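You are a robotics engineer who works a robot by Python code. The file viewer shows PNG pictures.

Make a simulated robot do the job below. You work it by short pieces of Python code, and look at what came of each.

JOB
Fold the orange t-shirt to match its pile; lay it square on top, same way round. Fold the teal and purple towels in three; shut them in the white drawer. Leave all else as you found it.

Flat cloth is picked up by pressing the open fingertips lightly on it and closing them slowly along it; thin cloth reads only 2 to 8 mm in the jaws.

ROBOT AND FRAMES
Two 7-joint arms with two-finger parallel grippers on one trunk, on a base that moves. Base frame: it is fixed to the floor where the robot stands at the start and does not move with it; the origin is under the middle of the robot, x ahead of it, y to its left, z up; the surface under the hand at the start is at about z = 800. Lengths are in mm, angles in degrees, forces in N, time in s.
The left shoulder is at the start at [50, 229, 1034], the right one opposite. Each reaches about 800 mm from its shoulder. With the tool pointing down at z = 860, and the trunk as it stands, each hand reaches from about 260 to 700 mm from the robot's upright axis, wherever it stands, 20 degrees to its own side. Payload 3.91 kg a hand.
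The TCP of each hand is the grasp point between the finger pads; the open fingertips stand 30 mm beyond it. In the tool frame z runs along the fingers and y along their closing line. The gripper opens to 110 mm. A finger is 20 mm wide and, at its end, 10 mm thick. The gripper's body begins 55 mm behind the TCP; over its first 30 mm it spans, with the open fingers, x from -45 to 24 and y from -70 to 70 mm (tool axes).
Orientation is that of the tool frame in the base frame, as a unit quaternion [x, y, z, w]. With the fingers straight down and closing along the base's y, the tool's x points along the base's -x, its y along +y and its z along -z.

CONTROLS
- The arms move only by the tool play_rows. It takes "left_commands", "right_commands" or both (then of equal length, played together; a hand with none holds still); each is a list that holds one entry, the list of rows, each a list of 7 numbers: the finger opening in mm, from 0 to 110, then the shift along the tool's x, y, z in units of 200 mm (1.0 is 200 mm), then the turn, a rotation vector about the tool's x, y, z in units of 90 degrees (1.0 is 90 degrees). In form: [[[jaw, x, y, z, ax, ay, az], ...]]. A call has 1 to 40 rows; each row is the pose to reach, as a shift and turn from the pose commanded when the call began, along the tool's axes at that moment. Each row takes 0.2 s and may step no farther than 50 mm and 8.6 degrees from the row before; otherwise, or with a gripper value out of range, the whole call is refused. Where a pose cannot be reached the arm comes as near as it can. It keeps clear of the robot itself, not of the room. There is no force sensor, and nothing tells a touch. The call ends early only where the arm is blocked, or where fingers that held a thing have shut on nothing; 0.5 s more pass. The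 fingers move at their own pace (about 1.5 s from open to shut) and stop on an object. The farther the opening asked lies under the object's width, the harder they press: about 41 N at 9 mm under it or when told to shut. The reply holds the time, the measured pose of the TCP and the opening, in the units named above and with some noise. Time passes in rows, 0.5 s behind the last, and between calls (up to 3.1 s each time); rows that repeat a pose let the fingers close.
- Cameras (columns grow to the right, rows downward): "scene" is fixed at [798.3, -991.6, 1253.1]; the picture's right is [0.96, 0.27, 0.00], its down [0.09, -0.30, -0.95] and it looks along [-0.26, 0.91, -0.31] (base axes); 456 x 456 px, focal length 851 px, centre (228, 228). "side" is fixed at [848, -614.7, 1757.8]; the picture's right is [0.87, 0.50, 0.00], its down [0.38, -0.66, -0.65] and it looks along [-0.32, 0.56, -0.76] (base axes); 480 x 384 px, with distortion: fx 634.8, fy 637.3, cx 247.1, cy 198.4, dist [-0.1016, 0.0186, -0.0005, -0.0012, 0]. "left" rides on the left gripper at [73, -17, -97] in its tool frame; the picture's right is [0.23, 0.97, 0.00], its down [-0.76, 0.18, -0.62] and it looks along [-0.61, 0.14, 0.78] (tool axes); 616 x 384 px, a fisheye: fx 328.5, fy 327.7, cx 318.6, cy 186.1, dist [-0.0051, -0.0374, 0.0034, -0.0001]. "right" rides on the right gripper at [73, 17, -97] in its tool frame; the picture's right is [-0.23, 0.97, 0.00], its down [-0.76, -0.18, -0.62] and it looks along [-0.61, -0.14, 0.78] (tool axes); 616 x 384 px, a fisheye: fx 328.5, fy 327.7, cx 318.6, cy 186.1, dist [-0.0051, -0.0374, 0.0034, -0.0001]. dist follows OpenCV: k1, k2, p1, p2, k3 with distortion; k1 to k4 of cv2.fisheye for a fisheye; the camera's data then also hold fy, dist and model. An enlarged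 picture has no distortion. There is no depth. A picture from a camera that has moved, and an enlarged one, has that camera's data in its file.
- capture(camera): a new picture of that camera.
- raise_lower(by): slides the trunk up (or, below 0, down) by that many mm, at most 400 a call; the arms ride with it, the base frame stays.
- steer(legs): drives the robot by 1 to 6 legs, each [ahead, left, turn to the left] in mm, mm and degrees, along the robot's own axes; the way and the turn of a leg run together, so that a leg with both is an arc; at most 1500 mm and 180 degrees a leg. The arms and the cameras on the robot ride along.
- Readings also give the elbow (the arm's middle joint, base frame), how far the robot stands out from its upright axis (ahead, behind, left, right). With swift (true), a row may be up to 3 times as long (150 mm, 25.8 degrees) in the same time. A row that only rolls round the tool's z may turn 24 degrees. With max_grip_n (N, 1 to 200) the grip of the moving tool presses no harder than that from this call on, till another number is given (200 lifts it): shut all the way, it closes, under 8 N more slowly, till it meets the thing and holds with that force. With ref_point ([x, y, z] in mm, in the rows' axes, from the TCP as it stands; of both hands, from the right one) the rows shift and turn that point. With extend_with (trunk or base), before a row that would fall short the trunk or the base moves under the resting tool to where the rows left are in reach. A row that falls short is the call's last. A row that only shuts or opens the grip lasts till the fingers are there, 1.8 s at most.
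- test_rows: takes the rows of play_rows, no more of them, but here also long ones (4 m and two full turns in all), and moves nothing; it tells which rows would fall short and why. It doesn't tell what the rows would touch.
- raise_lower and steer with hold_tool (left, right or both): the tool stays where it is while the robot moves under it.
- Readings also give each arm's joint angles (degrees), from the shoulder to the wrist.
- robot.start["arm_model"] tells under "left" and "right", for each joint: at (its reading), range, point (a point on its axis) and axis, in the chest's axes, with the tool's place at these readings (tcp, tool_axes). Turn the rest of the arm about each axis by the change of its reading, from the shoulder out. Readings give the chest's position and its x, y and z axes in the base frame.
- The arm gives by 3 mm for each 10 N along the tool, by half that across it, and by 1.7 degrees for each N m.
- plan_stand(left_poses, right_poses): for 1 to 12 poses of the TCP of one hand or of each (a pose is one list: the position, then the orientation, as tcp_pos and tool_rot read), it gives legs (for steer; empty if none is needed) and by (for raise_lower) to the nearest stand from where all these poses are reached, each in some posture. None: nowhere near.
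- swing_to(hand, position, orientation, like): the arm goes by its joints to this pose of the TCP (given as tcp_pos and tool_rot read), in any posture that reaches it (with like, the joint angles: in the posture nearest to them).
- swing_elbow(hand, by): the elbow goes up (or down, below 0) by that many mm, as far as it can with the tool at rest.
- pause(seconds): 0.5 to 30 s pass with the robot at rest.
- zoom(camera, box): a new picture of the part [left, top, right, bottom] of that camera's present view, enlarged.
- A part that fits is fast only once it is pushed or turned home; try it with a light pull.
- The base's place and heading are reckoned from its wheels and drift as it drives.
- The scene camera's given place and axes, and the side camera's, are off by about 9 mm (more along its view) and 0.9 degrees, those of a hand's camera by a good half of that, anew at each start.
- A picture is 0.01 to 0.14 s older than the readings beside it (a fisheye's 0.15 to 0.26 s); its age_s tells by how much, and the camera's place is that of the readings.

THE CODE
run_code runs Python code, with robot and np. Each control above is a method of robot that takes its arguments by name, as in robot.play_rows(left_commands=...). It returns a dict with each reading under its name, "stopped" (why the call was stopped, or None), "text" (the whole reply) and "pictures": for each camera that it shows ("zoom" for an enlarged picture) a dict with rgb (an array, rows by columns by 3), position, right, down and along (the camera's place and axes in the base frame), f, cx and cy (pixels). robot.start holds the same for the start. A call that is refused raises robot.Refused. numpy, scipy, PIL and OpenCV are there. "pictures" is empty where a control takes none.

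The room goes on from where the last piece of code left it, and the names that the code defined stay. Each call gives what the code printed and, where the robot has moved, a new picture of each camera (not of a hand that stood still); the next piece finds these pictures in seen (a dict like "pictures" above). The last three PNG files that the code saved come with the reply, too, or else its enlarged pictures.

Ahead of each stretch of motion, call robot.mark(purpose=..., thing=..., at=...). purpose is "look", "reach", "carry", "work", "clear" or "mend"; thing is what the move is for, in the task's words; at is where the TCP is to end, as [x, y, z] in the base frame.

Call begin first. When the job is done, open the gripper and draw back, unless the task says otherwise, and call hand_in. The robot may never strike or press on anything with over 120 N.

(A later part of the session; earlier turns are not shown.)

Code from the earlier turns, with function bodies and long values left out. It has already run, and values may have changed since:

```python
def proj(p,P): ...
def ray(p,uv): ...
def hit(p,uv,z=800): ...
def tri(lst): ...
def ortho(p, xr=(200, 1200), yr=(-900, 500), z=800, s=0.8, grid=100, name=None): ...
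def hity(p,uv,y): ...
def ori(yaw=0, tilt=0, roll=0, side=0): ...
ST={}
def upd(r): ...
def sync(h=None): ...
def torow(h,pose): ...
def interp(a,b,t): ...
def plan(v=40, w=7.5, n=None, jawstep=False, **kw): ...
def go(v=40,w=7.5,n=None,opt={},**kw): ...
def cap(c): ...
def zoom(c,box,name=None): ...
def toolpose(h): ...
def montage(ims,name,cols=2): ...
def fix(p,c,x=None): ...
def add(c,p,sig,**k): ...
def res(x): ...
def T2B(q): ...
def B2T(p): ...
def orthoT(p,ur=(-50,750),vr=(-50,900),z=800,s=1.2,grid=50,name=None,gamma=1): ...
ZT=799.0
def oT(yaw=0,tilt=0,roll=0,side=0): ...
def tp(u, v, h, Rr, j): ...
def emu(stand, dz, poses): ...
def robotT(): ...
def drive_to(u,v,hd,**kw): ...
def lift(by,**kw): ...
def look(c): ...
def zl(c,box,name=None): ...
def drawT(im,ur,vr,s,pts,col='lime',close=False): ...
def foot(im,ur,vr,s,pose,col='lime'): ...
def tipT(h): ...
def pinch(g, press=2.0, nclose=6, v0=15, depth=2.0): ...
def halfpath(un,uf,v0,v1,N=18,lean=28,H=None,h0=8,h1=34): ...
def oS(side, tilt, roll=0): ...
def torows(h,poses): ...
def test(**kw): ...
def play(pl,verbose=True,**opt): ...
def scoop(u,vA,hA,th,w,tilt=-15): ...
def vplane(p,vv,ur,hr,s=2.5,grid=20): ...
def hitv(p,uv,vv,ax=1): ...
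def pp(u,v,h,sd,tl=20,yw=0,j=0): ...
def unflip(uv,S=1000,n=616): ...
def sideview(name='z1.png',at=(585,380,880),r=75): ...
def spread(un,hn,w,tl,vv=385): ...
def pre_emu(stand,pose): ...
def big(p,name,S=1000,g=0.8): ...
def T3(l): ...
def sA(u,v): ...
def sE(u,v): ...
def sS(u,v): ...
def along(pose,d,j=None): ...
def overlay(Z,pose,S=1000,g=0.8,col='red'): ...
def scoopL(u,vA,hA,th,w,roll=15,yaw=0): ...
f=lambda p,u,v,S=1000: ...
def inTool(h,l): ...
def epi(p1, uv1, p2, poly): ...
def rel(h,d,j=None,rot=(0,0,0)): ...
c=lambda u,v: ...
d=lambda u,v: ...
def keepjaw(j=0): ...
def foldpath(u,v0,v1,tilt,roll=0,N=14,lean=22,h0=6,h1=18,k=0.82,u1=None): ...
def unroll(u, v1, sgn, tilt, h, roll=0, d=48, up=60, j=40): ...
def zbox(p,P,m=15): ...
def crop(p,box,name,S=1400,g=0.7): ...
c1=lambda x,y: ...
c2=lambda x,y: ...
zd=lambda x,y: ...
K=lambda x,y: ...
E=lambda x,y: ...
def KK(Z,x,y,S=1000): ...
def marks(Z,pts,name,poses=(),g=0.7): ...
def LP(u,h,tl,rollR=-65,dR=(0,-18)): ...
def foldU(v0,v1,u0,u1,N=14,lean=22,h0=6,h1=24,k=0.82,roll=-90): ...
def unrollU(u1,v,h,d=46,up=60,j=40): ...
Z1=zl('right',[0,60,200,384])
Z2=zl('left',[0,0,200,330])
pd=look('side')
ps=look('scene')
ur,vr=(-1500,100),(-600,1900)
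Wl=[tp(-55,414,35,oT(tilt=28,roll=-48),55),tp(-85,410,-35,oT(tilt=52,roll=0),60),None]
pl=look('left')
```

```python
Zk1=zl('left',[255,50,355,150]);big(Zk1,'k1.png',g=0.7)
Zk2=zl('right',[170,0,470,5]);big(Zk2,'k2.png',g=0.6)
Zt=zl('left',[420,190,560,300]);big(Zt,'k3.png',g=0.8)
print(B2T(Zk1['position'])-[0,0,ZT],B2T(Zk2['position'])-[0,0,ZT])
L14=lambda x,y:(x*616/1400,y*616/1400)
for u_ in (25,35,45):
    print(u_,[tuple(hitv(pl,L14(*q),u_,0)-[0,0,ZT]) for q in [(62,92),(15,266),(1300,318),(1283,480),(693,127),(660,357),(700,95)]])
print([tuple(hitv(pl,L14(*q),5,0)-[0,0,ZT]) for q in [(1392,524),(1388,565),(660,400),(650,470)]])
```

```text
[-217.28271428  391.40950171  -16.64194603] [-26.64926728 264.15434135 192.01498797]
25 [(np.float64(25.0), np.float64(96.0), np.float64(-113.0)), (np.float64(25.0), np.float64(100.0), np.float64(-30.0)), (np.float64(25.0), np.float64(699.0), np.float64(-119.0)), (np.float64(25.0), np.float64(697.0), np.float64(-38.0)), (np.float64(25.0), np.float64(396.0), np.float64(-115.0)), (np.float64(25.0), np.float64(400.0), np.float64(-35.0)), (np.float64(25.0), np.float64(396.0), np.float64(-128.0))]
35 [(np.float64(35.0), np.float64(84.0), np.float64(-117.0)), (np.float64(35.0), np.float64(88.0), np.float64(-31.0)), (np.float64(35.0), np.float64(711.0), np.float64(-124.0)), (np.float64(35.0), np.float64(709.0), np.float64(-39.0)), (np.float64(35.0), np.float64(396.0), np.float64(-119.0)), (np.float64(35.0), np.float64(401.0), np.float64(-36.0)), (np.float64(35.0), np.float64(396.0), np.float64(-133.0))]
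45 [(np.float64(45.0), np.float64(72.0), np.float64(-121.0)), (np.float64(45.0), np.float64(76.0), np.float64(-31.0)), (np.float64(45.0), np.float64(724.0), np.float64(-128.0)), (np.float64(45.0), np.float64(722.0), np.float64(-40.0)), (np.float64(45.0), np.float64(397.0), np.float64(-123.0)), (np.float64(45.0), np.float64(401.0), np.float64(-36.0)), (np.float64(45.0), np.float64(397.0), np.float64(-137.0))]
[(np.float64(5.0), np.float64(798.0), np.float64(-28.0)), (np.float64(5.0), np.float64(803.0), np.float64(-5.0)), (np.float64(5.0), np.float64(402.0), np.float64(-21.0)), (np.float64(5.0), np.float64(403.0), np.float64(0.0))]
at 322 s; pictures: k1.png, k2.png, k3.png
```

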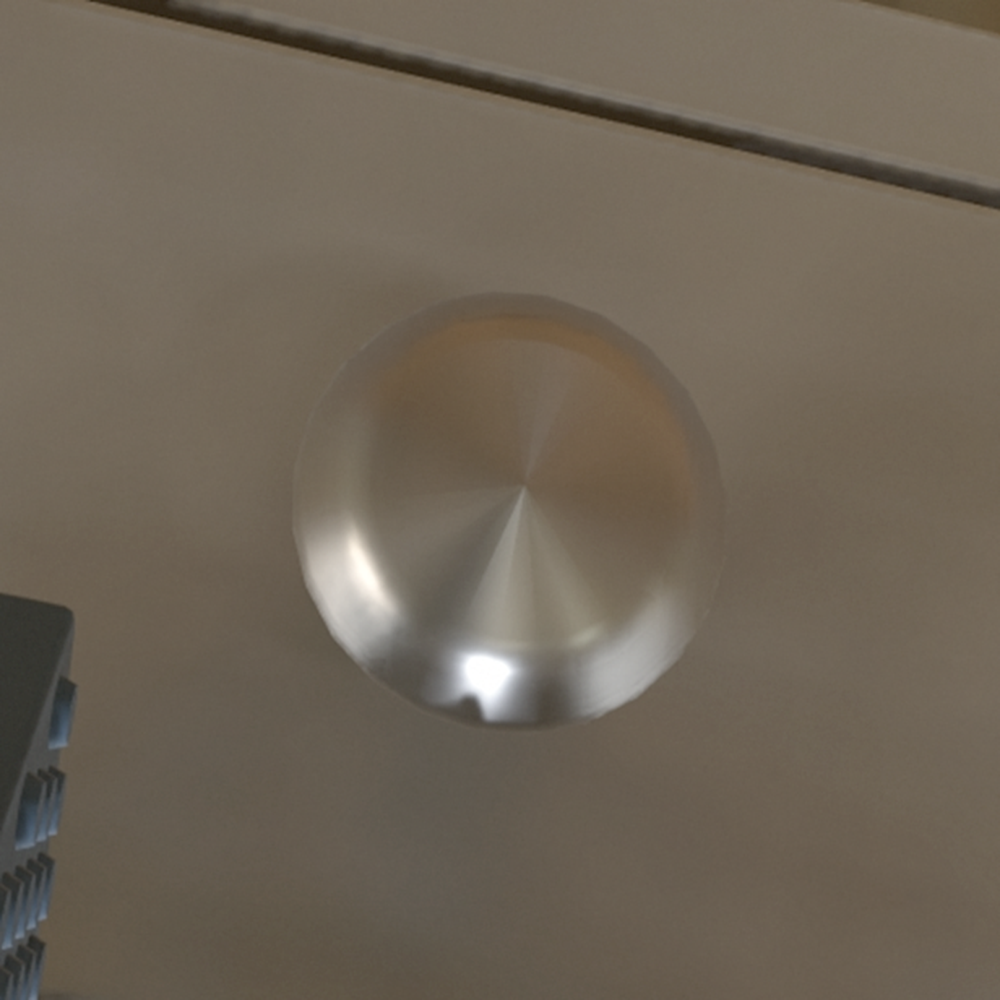

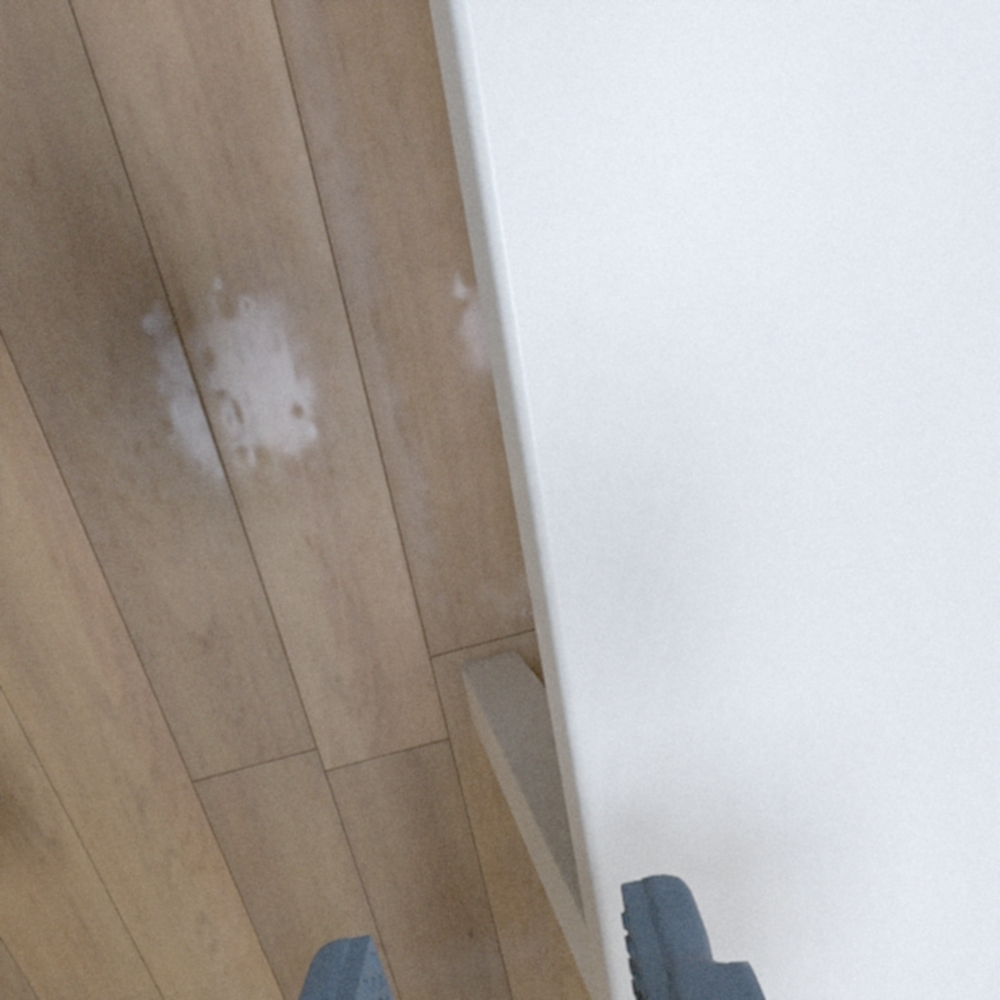

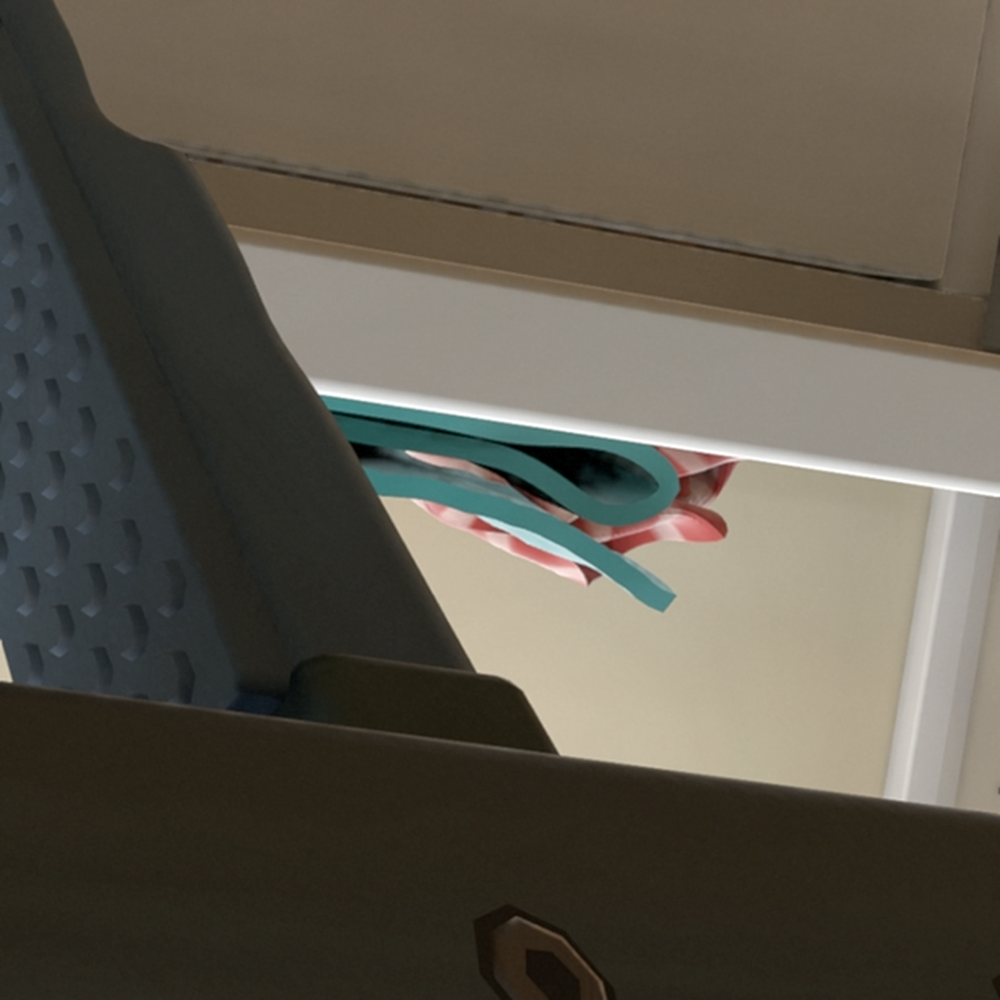

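```python
print([tuple(hitv(Zk1,K(510,510),u_,0)-[0,0,ZT]) for u_ in (0,10,20)])
Rk=oT(tilt=52)
go(v=20,n=[0,2],left=[tp(-22,398,-52,Rk,52),None])
pl2=look('left')
Zk3=zl('left',zbox(pl2,[(10,375,-77),(10,420,-77),(10,398,-55),(10,398,-100)],m=20));big(Zk3,'k1.png',g=0.7)
big(pl2,'l.png',S=1400,g=0.7)
```

```text
[(np.float64(0.0), np.float64(402.0), np.float64(-75.0)), (np.float64(10.0), np.float64(402.0), np.float64(-77.0)), (np.float64(20.0), np.float64(403.0), np.float64(-80.0))]
left tip [-21.3 398.2 -52.4] err [ 0.7  0.1 -0.5] 0.2 open 52.5 J [62.0, 24.9, -102.1, 83.5, 5.5, -57.5, 97.9]
t 323.3
at 323 s; pictures: scene, left, side, k1.png, l.png
```

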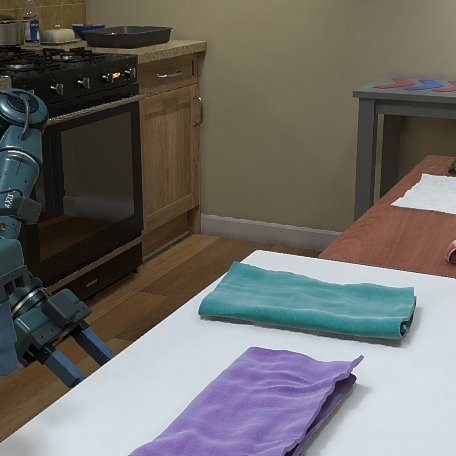

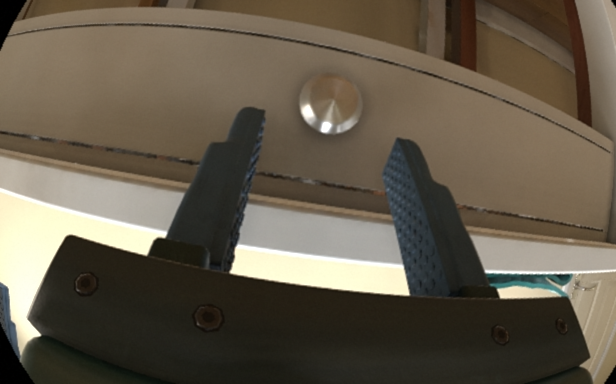

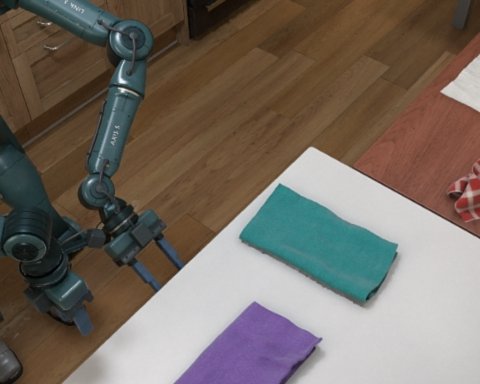

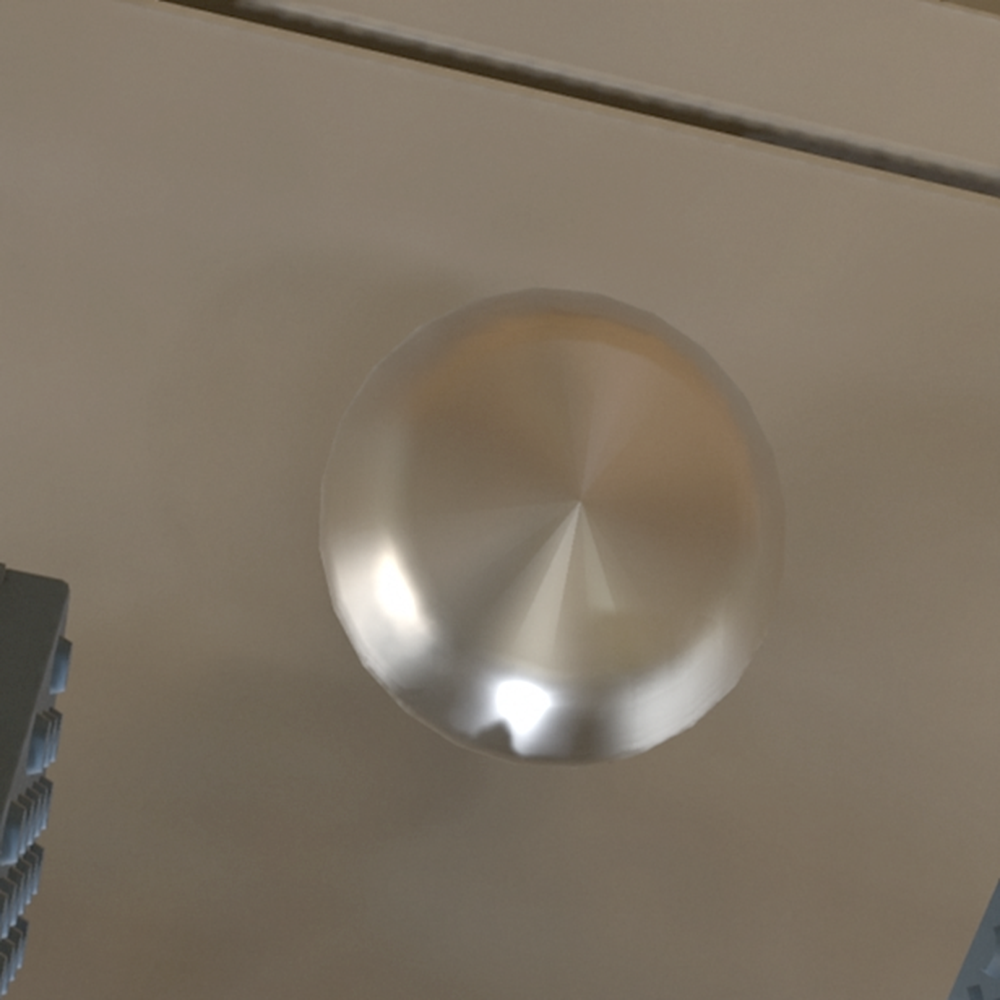

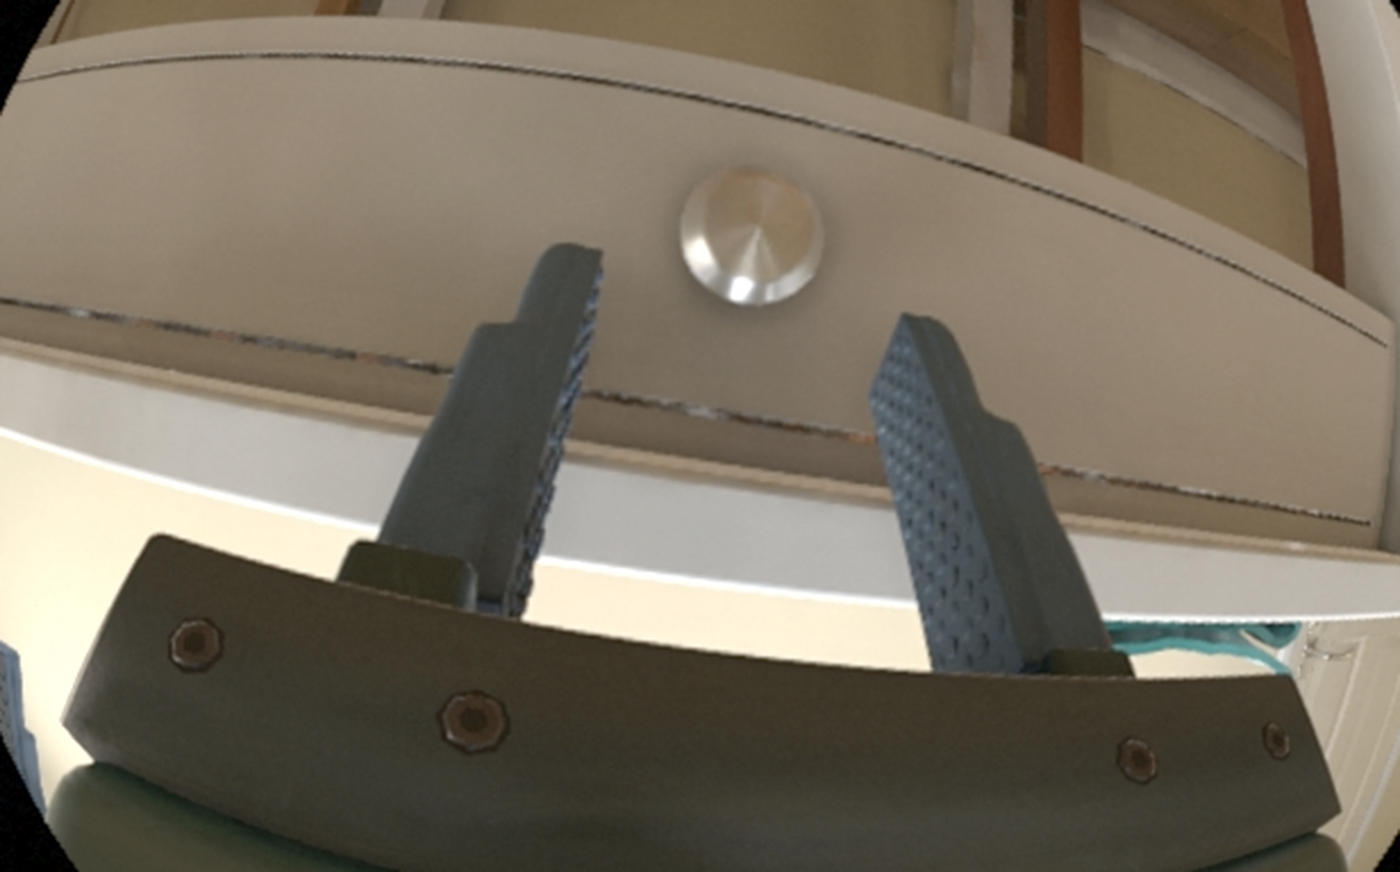

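```python
def T3f(l):
    X,e=tri(l);return (B2T(X)-[0,0,ZT]).round(1),e
print('apex',T3f([(Zk1,K(524,487)),(Zk3,K(579,502))]))
print('rim c',T3f([(Zk1,K(508,511)),(Zk3,K(552,526))]))
def ang(Z,a,b): return np.arccos(np.dot(ray(Z,K(*a)),ray(Z,K(*b)))/np.linalg.norm(ray(Z,K(*a)))/np.linalg.norm(ray(Z,K(*b))))
a1=ang(Zk1,(292,505),(724,515));a2=ang(Zk3,(320,520),(785,530));d_=np.linalg.norm(np.array(Zk1['position'])-Zk3['position'])
print(a1,a2,d_,'dist2',d_*a1/(a2-a1),'dia',d_*a1/(a2-a1)*a2, B2T(Zk3['position'])-[0,0,ZT])
print('front corners',T3f([(pl,L14(1300,318)),(pl2,L14(1386,345))]),T3f([(pl,L14(1283,480)),(pl2,L14(1370,522))]))
pr=look('right')
print('edge',[B2T(hit(Zk2,K(*q),ZT)).round() for q in [(470,0),(545,500),(612,980)]])
```

```text
apex (array([ 17.9, 403.3, -81.9]), [0.4, 0.4])
rim c (array([ 27.1, 402.8, -82.2]), [0.5, 0.5])
0.1401796195540314 0.18918174734750562 66.51025927735655 dist2 190.2648570942558 dia 35.99463812391476 [-154.22576747  379.1038003   -33.84676398]
front corners (array([  64.6,  748.9, -136.2]), [0.2, 0.2]) (array([ 59.2, 740.1, -41.8]), [0.7, 0.7])
edge [array([  8., 309., 799.]), array([  7., 248., 799.]), array([  5., 142., 799.])]
at 323 s; pictures: none, as the robot has not moved
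```

```python
Rk=oT(tilt=66)
Gk=tp(39,403,-86,Rk,52)
print(test(left=[along(Gk,-35),Gk,tp(-215,405,-86,Rk,30)])[:300])
go(v=[18,12],w=6,left=[along(Gk,-35),Gk])
go(n=[1,1],left=[(None,None,0),None])
pl=look('left');big(pl,'l.png',S=1200,g=0.7)
```

```text
every row is in reach
left tip [ 36.7 402.3 -85. ] err [-2.5 -0.2  0.9] 0.3 open 52.1 J [54.6, 15.1, -101.9, 57.8, -19.8, -47.2, 115.7]
t 324.9
left tip [ 37.  401.7 -86.1] err [-2.2 -0.7 -0.2] 0.4 open 34.3 J [54.5, 15.1, -101.9, 57.8, -20.0, -46.9, 115.6]
t 325.8
at 326 s; pictures: scene, left, side, l.png
```

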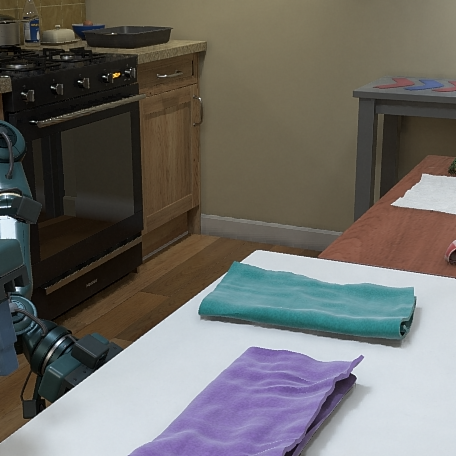

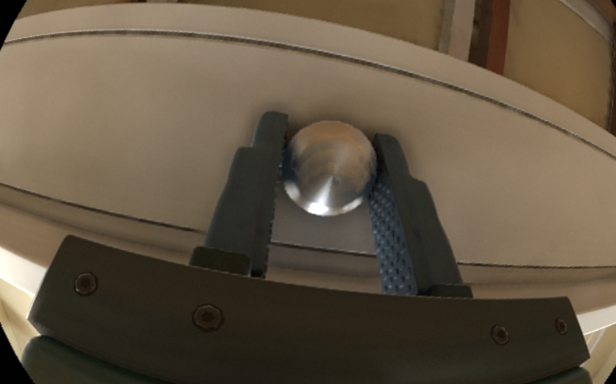

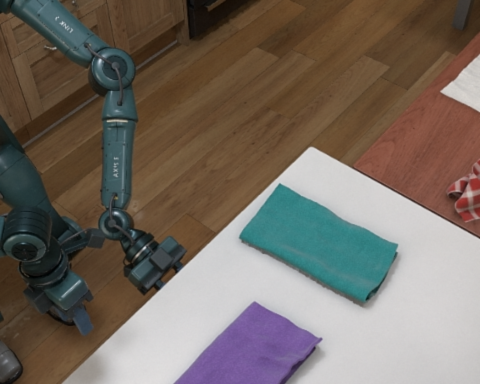

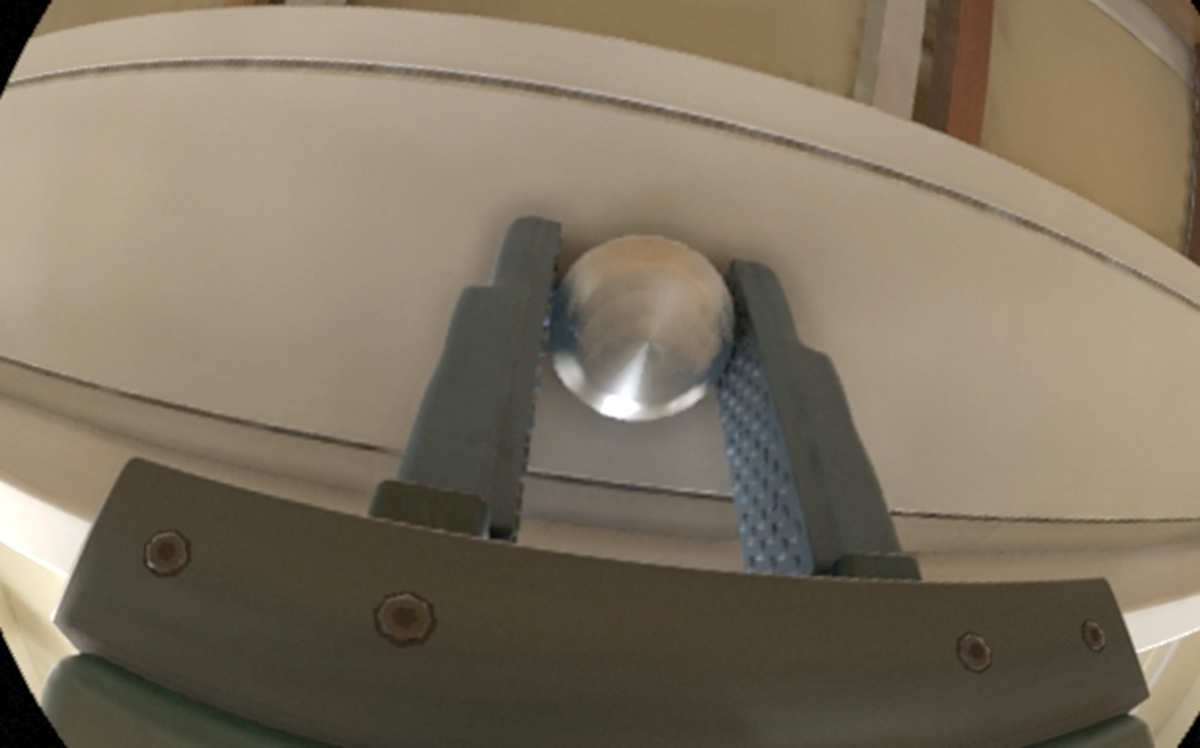

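```python
robot.mark(purpose='work',thing='white drawer',at=[float(x) for x in tp(-205,404,-86,Rk,0)[0]])
go(v=[8,24,12,10],n=[0,0,0,2],left=[tp(22,402,-86,Rk,0),tp(-170,403.5,-86,Rk,0),tp(-205,404,-86,Rk,0),None])
pd=look('side');big(pd,'d.png')
pr=look('right');big(pr,'r.png',S=1200,g=0.7)
```

```text
left tip [-200.8  407.   -84.9] err [4.6 2.4 0.9] 0.5 open 34.3 J [41.5, 31.4, -110.3, 103.4, -34.3, -83.7, 115.2]
t 329.3
at 329 s; pictures: scene, left, side, d.png, r.png
```

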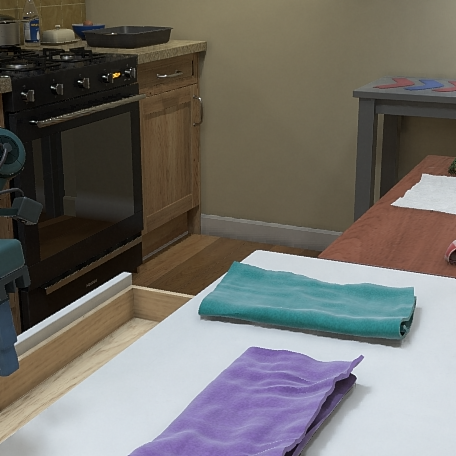

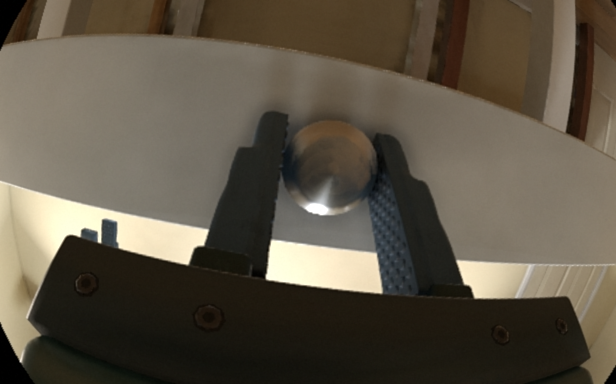

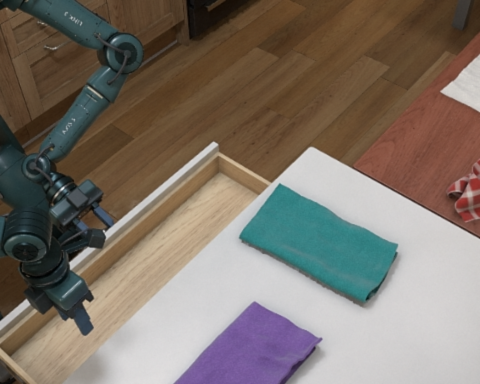

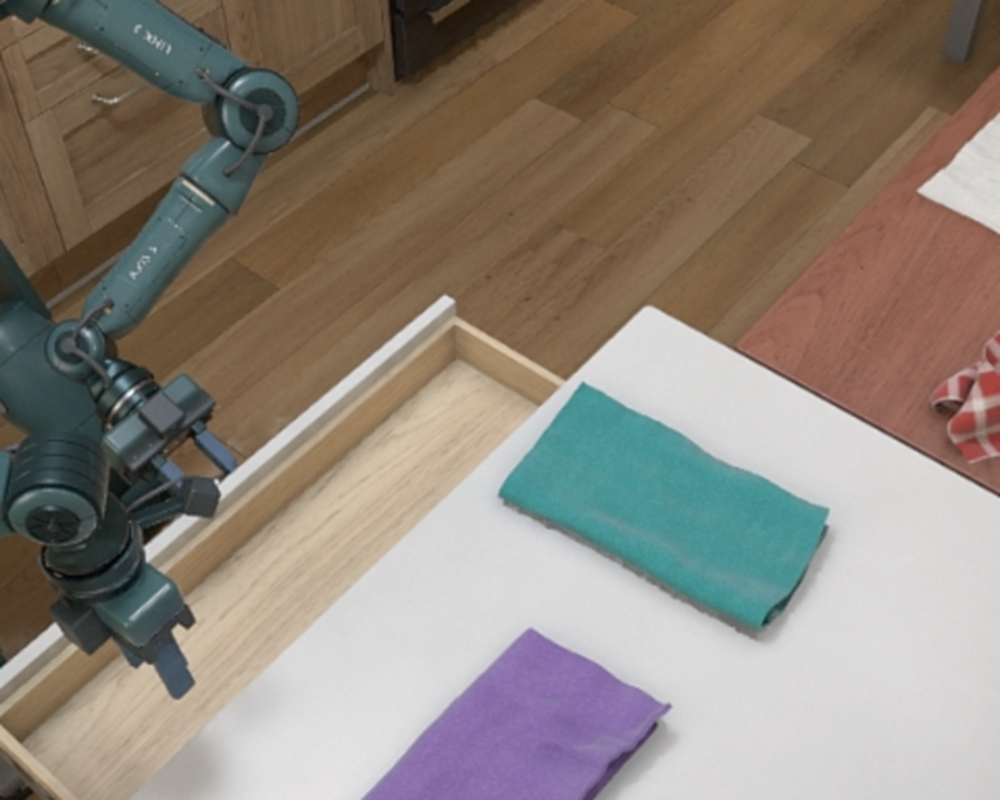

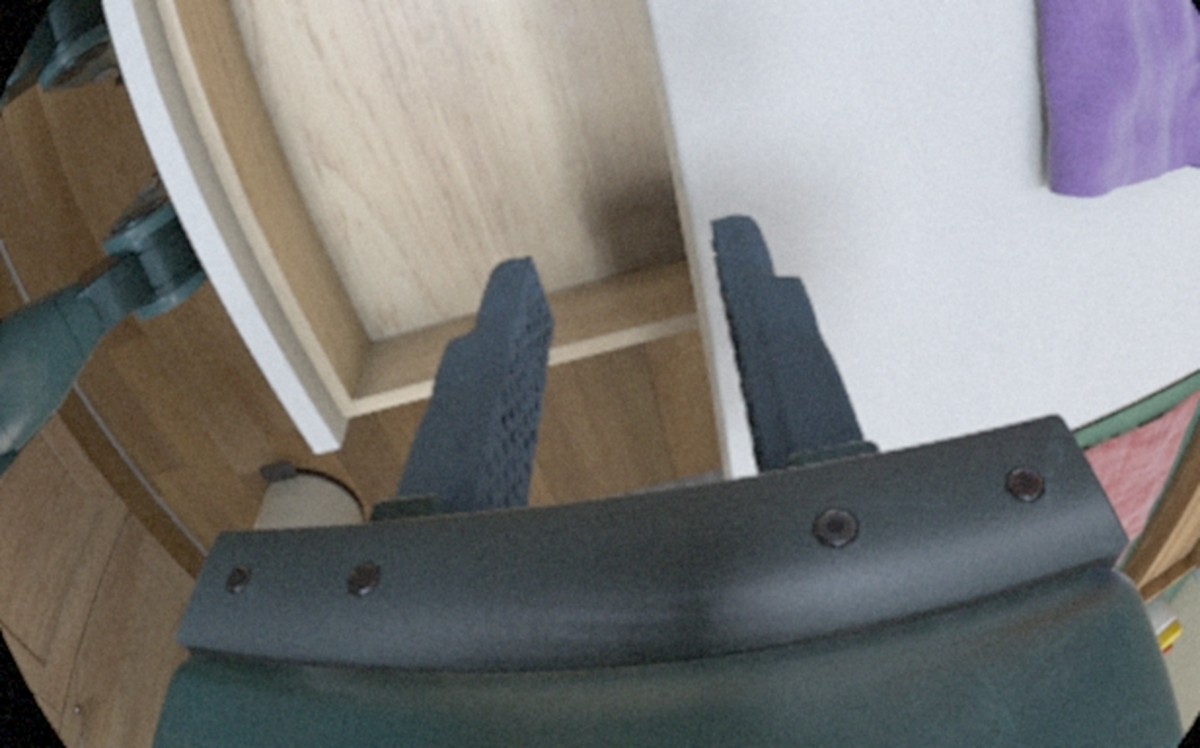

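```python
Za=zl('side',[170,125,290,221]);big(Za,'a.png')
Zb=zl('scene',[90,250,210,370]);big(Zb,'b.png')
Zc=zl('side',[0,300,100,384]);big(Zc,'c.png')
```

```text
at 329 s; pictures: a.png, b.png, c.png
```

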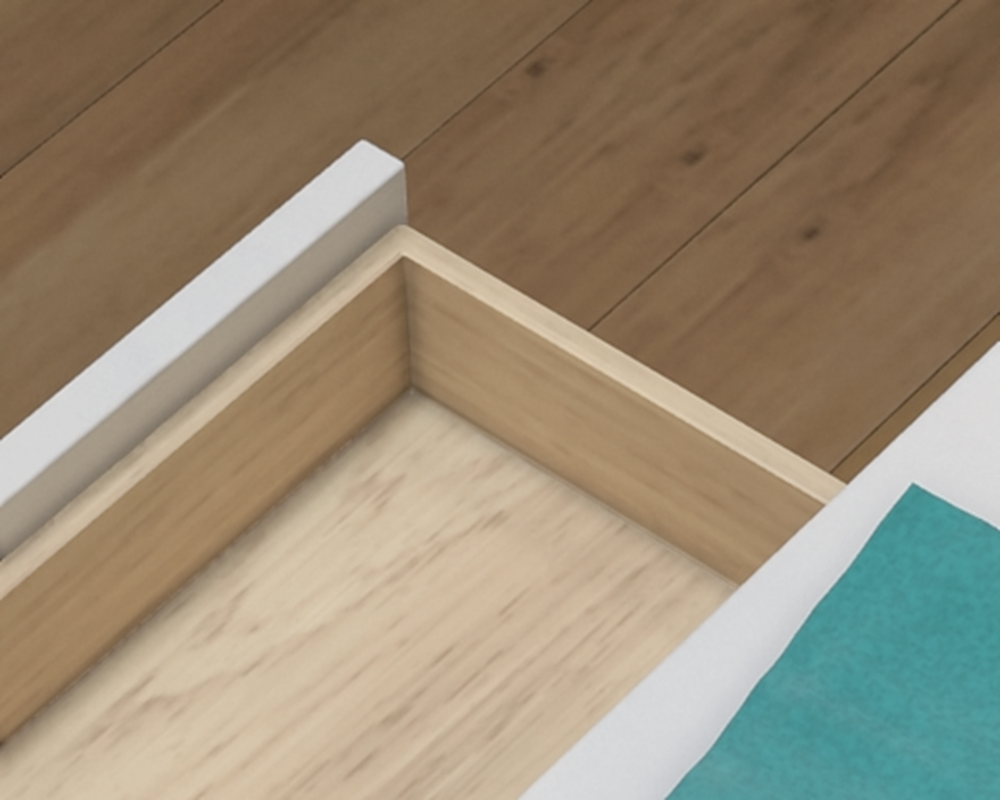

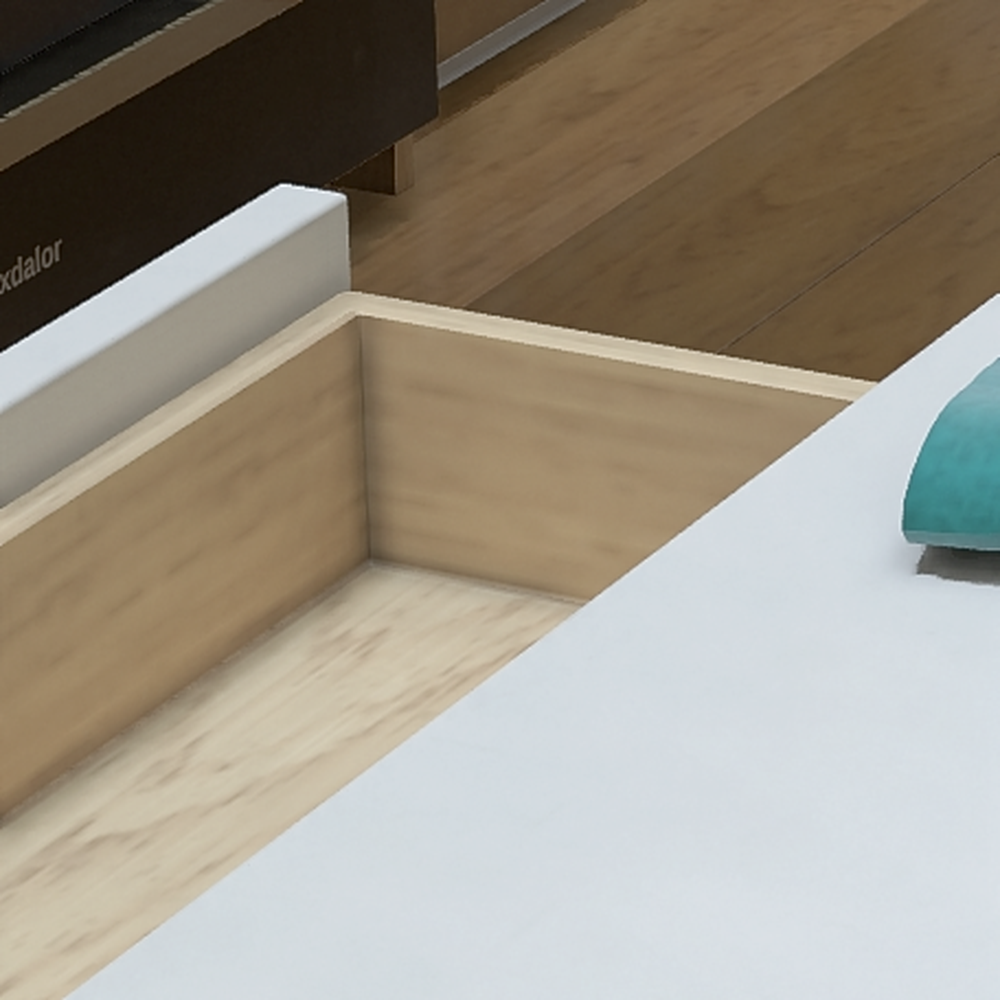

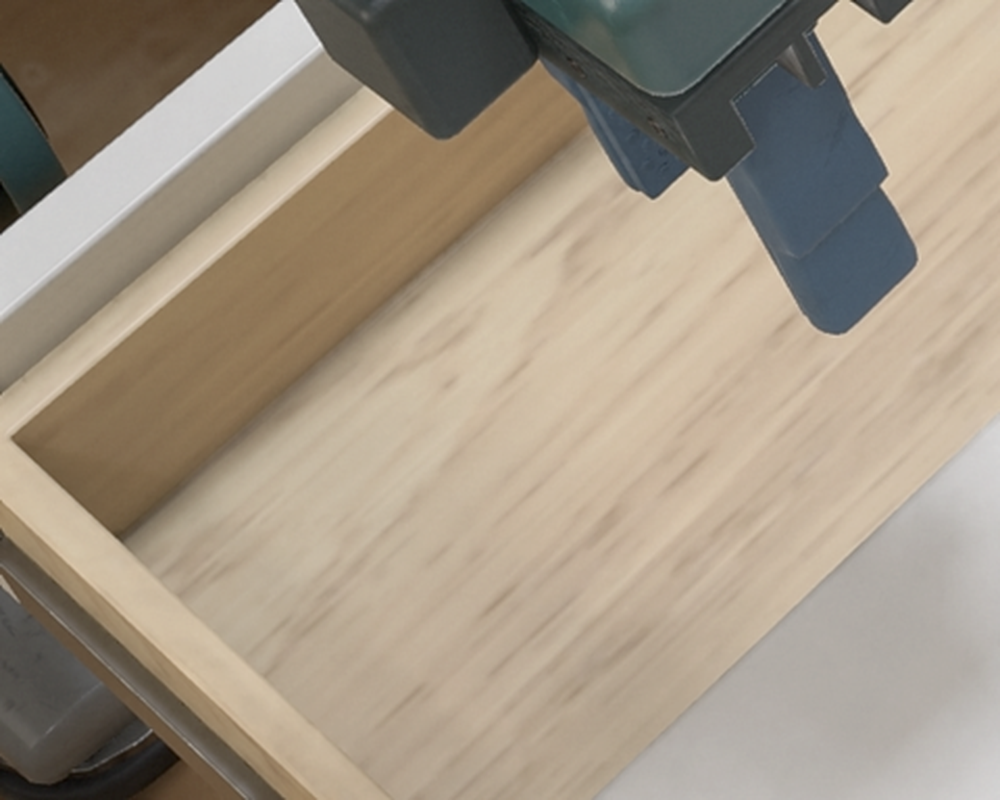

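```python
for nm,a_,b_ in [('front top outer',(363,141),(280,184)),('front top inner',(404,162),(345,194)),('wall top inner',(404,257),(358,316)),('floor',(412,390),(371,561))]:
    print(nm,T3f([(Za,KK(Za,*a_)),(Zb,KK(Zb,*b_))]))
R12=lambda x,y:(x*616/1200,y*616/1200)
print('right wall top',T3f([(Zc,KK(Zc,10,437)),(pr,R12(352,401))]))
for hh in (-60,): print('side',B2T(hit(Zc,KK(Zc,10,437),ZT+hh)).round(),'hand',B2T(hit(pr,R12(352,401),ZT+hh)).round())
for hh in (-120,-125): print('floor hand',B2T(hit(pr,R12(374,343),ZT+hh)).round())
Zt=zl('side',[225,170,415,320]);orthoT(Zt,(0,340),(490,730),z=ZT+15,s=3,grid=50,name='o.png')
print('finger (side frame)',B2T(hit(Zc,KK(Zc,880,298),ZT+62)).round(),tipT('right'))
```

```text
front top outer (array([-198.7,  728.1,  -40.5]), [0.3, 0.3])
front top inner (array([-184.6,  729. ,  -40.7]), [0.0, 0.0])
wall top inner (array([-174.4,  715.8,  -60.3]), [0.1, 0.1])
floor (array([-173.6,  715.5, -112.3]), [0.1, 0.1])
right wall top (array([-165.3,  103.7,  -47.1]), [2.4, 2.4])
side [-177.  105.  739.] hand [-170.   96.  739.]
floor hand [-171.   91.  679.]
floor hand [-173.   89.  674.]
finger (side frame) [  1. 201. 861.] [-22.6 190.6  59.9]
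at 329 s; pictures: o.png
```

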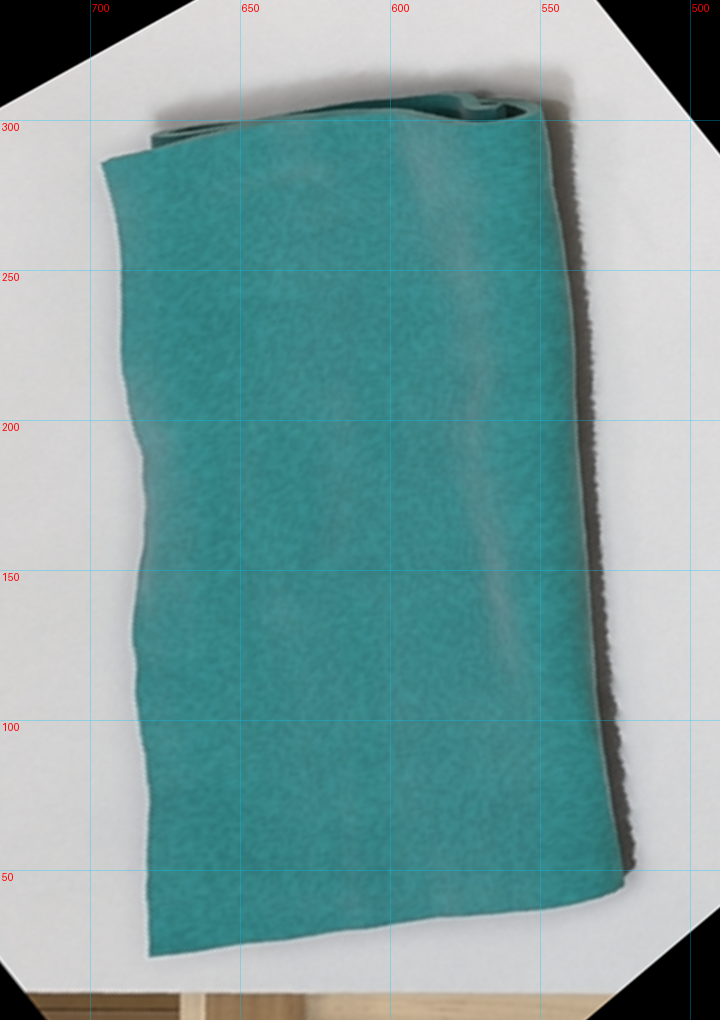

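```python
go(v=14,left=[tp(-234,408,-85,Rk,0)])
robot.mark(purpose='clear',thing='white drawer',at=[float(x) for x in tp(-240,430,70,oT(tilt=10),48)[0]])
pk=tipT('left');print(pk)
Wl=[tp(pk[0],pk[1],-85,Rk,48),tp(pk[0]-28,pk[1],-66,oT(tilt=58),48),tp(pk[0]-35,412,-5,oT(tilt=35),48),tp(-200,425,70,oT(tilt=10,side=-8),48)]
print(test(left=Wl)[:300])
go(v=[10,16,25,30],w=8,n=[3,0,0,0],left=Wl)
pd=look('side');Za=zl('side',[150,115,290,227])
print('inner front',B2T(hit(Za,KK(Za,*(np.array(proj(Za,T2B([-204,716,ZT-60])))*1000/480)),ZT-60)).round());marks(Za,[(-204,716,-60),(-204,716,-112)],'a.png') if False else big(Za,'a.png')
```

```text
left tip [-231.1  407.9  -84.8] err [ 2.8 -0.4 -0. ] 0.5 open 34.3 J [39.5, 31.9, -112.5, 106.4, -36.8, -87.8, 115.6]
t 330.3
[-231.1  407.9  -84.8]
every row is in reach
left tip [-200.7  424.6   68.5] err [-0.7 -0.3 -1.5] 0.1 open 48.3 J [66.6, 45.4, -77.7, 118.4, 66.8, -82.7, 70.4]
t 334.3
inner front [-204.  716.  739.]
at 334 s; pictures: scene, left, side, a.png
```

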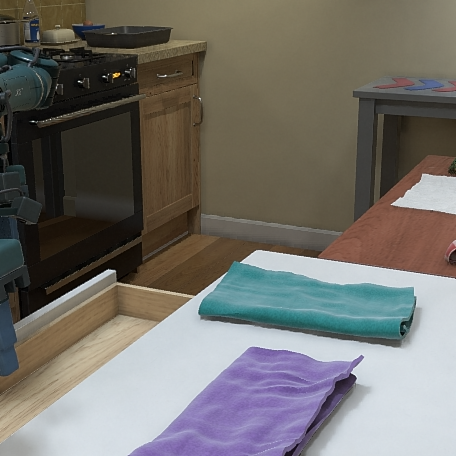

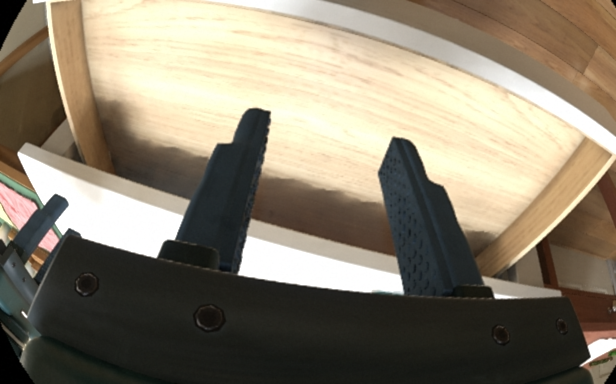

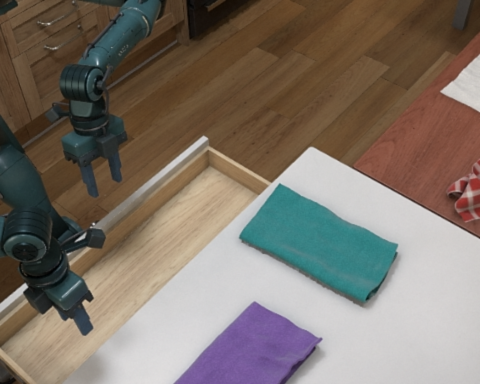

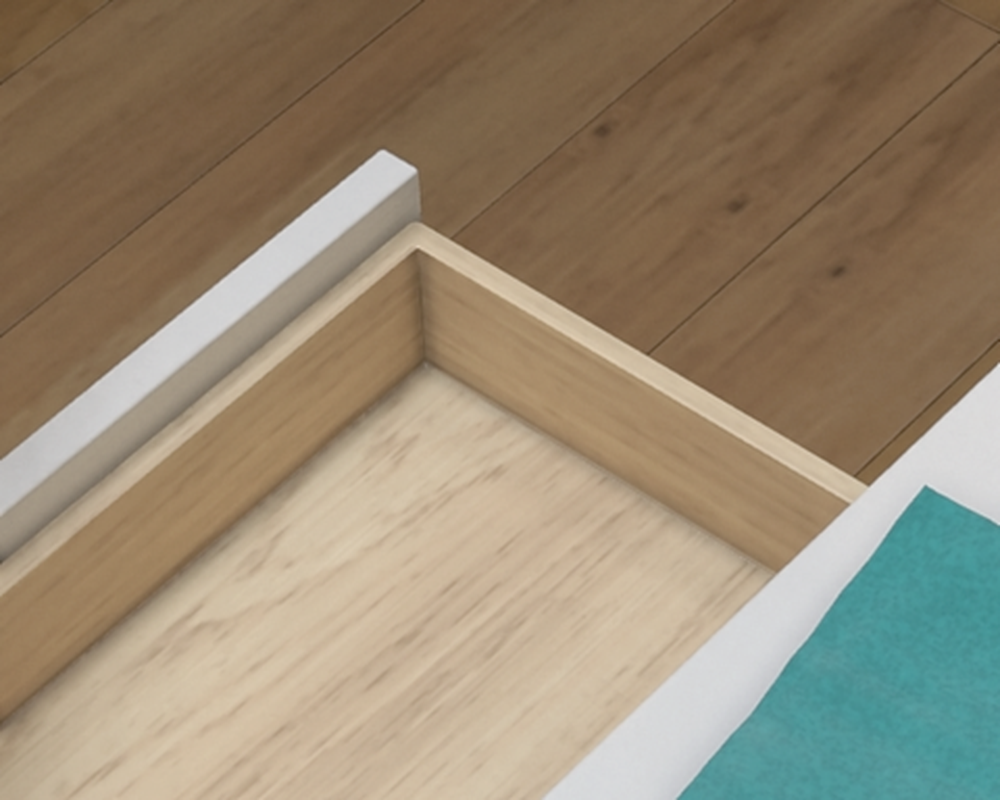

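```python
print('wall top',B2T(hit(Za,KK(Za,418,249),ZT-60.3)).round(),'floor',B2T(hit(Za,KK(Za,426,364),ZT-112.3)).round())
for st_ in ((-400,270),(-420,270),(-440,270)):
  for dz in (0,-80):
    for tl in (0,8):
        Wr=[tp(220,150,60,oT(tilt=tl,side=15),48),tp(220,175,3,oT(tilt=tl,side=15),48),tp(220,200,3,oT(tilt=tl,side=25),0),tp(-105,150,50,oT(side=15),0),tp(-105,140,-105,oT(side=10),0)]
        Wl=[tp(220,430,60,oT(tilt=tl,side=-15),48),tp(220,405,3,oT(tilt=tl,side=-15),48),tp(220,380,3,oT(tilt=tl,side=-25),0),tp(-105,350,50,oT(side=-15),0),tp(-105,345,-105,oT(side=-10),0)]
        t_=test(left=emu((st_[0],st_[1],0),dz,Wl),right=emu((st_[0],st_[1],0),dz,Wr));print(st_,dz,tl,[l_[:130] for l_ in t_.split('\n')[:2]])
```

```text
wall top [-204.  716.  739.] floor [-204.  715.  687.]
(-400, 270) 0 0 ['every row is in reach']
(-400, 270) 0 8 ['every row is in reach']
(-400, 270) -80 0 ['every row is in reach']
(-400, 270) -80 8 ['every row is in reach']
(-420, 270) 0 0 ['every row is in reach']
(-420, 270) 0 8 ['every row is in reach']
(-420, 270) -80 0 ['every row is in reach']
(-420, 270) -80 8 ['every row is in reach']
(-440, 270) 0 0 ['left hand would fall short: row 1, 2, 3 (row 1: the arm is stretched; short by 5.0 mm and 0.0 degrees; another posture of the arm ', 'right hand would fall short: row 1, 2, 3 (row 1: joint 4, 7 at its end (1 is at the shoulder); short by 4.0 mm and 3.0 degrees; an']
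(-440, 270) 0 8 ['every row is in reach']
(-440, 270) -80 0 ['left hand would fall short: row 2, 3 (row 2: the arm is stretched; short by 11.0 mm and 0.0 degrees; another posture of the arm re', 'right hand would fall short: row 2, 3 (row 2: the arm is stretched; short by 31.0 mm and 0.0 degrees; another posture of the arm r']
(-440, 270) -80 8 ['every row is in reach']
at 334 s; pictures: scene, side
```

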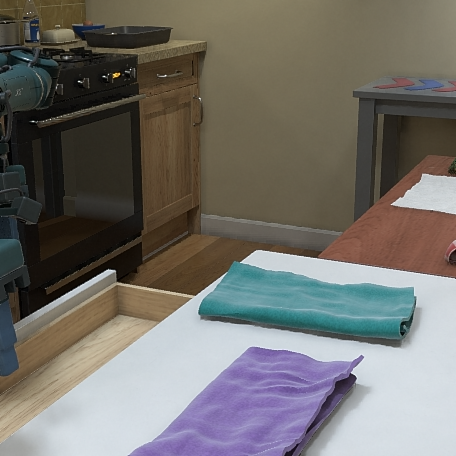

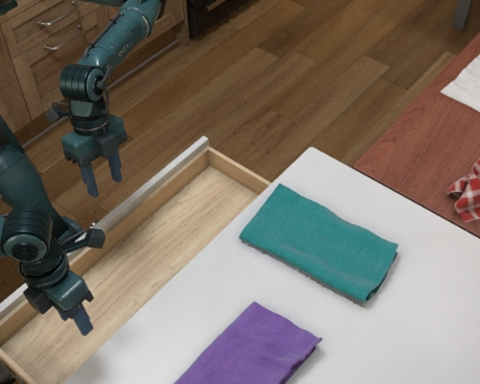

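```python
robot.mark(purpose='reach',thing='purple towel',at=[float(x) for x in tp(220,175,3,oT(side=15),48)[0]])
drive_to(-420,275,0);keepjaw(48)
Wr=[tp(216,165,62,oT(tilt=6,side=14),48),None];Wl=[tp(218,415,62,oT(tilt=6,side=-14),48),None]
print(test(left=Wl[:1],right=Wr[:1])[:300])
go(v=30,w=8,n=[0,2],left=Wl,right=Wr)
pl=look('left');pr=look('right')
ur,vr=(110,330),(110,470)
Z1=zl('left',[130,0,430,200]);Z2=zl('right',[190,0,490,200]);Z3=zl('side',[150,270,350,384])
montage([orthoT(p_,ur,vr,z=ZT+z_,s=2.4,grid=50,gamma=0.7) for p_,z_ in ((Z1,12),(Z2,12),(Z3,12))],'o.png')
big(Z1,'z1.png',g=0.7);big(Z2,'z2.png',g=0.7)
```

```text
drive None [-4.212e+02  2.739e+02  2.000e-01] t 336.2
every row is in reach
left tip [217.1 415.4  63.4] err [-0.9  0.4  1.5] 0.3 open 48.3 J [74.6, 18.4, -71.5, 47.2, 80.1, -78.4, 24.7]
right tip [216.5 165.1  62.3] err [0.5 0.1 0.4] 0.2 open 47.9 J [76.9, 15.8, -78.0, 46.4, -95.4, 75.4, -152.5]
t 339.7
at 340 s; pictures: scene, right, left, side, o.png, z1.png, z2.png
```

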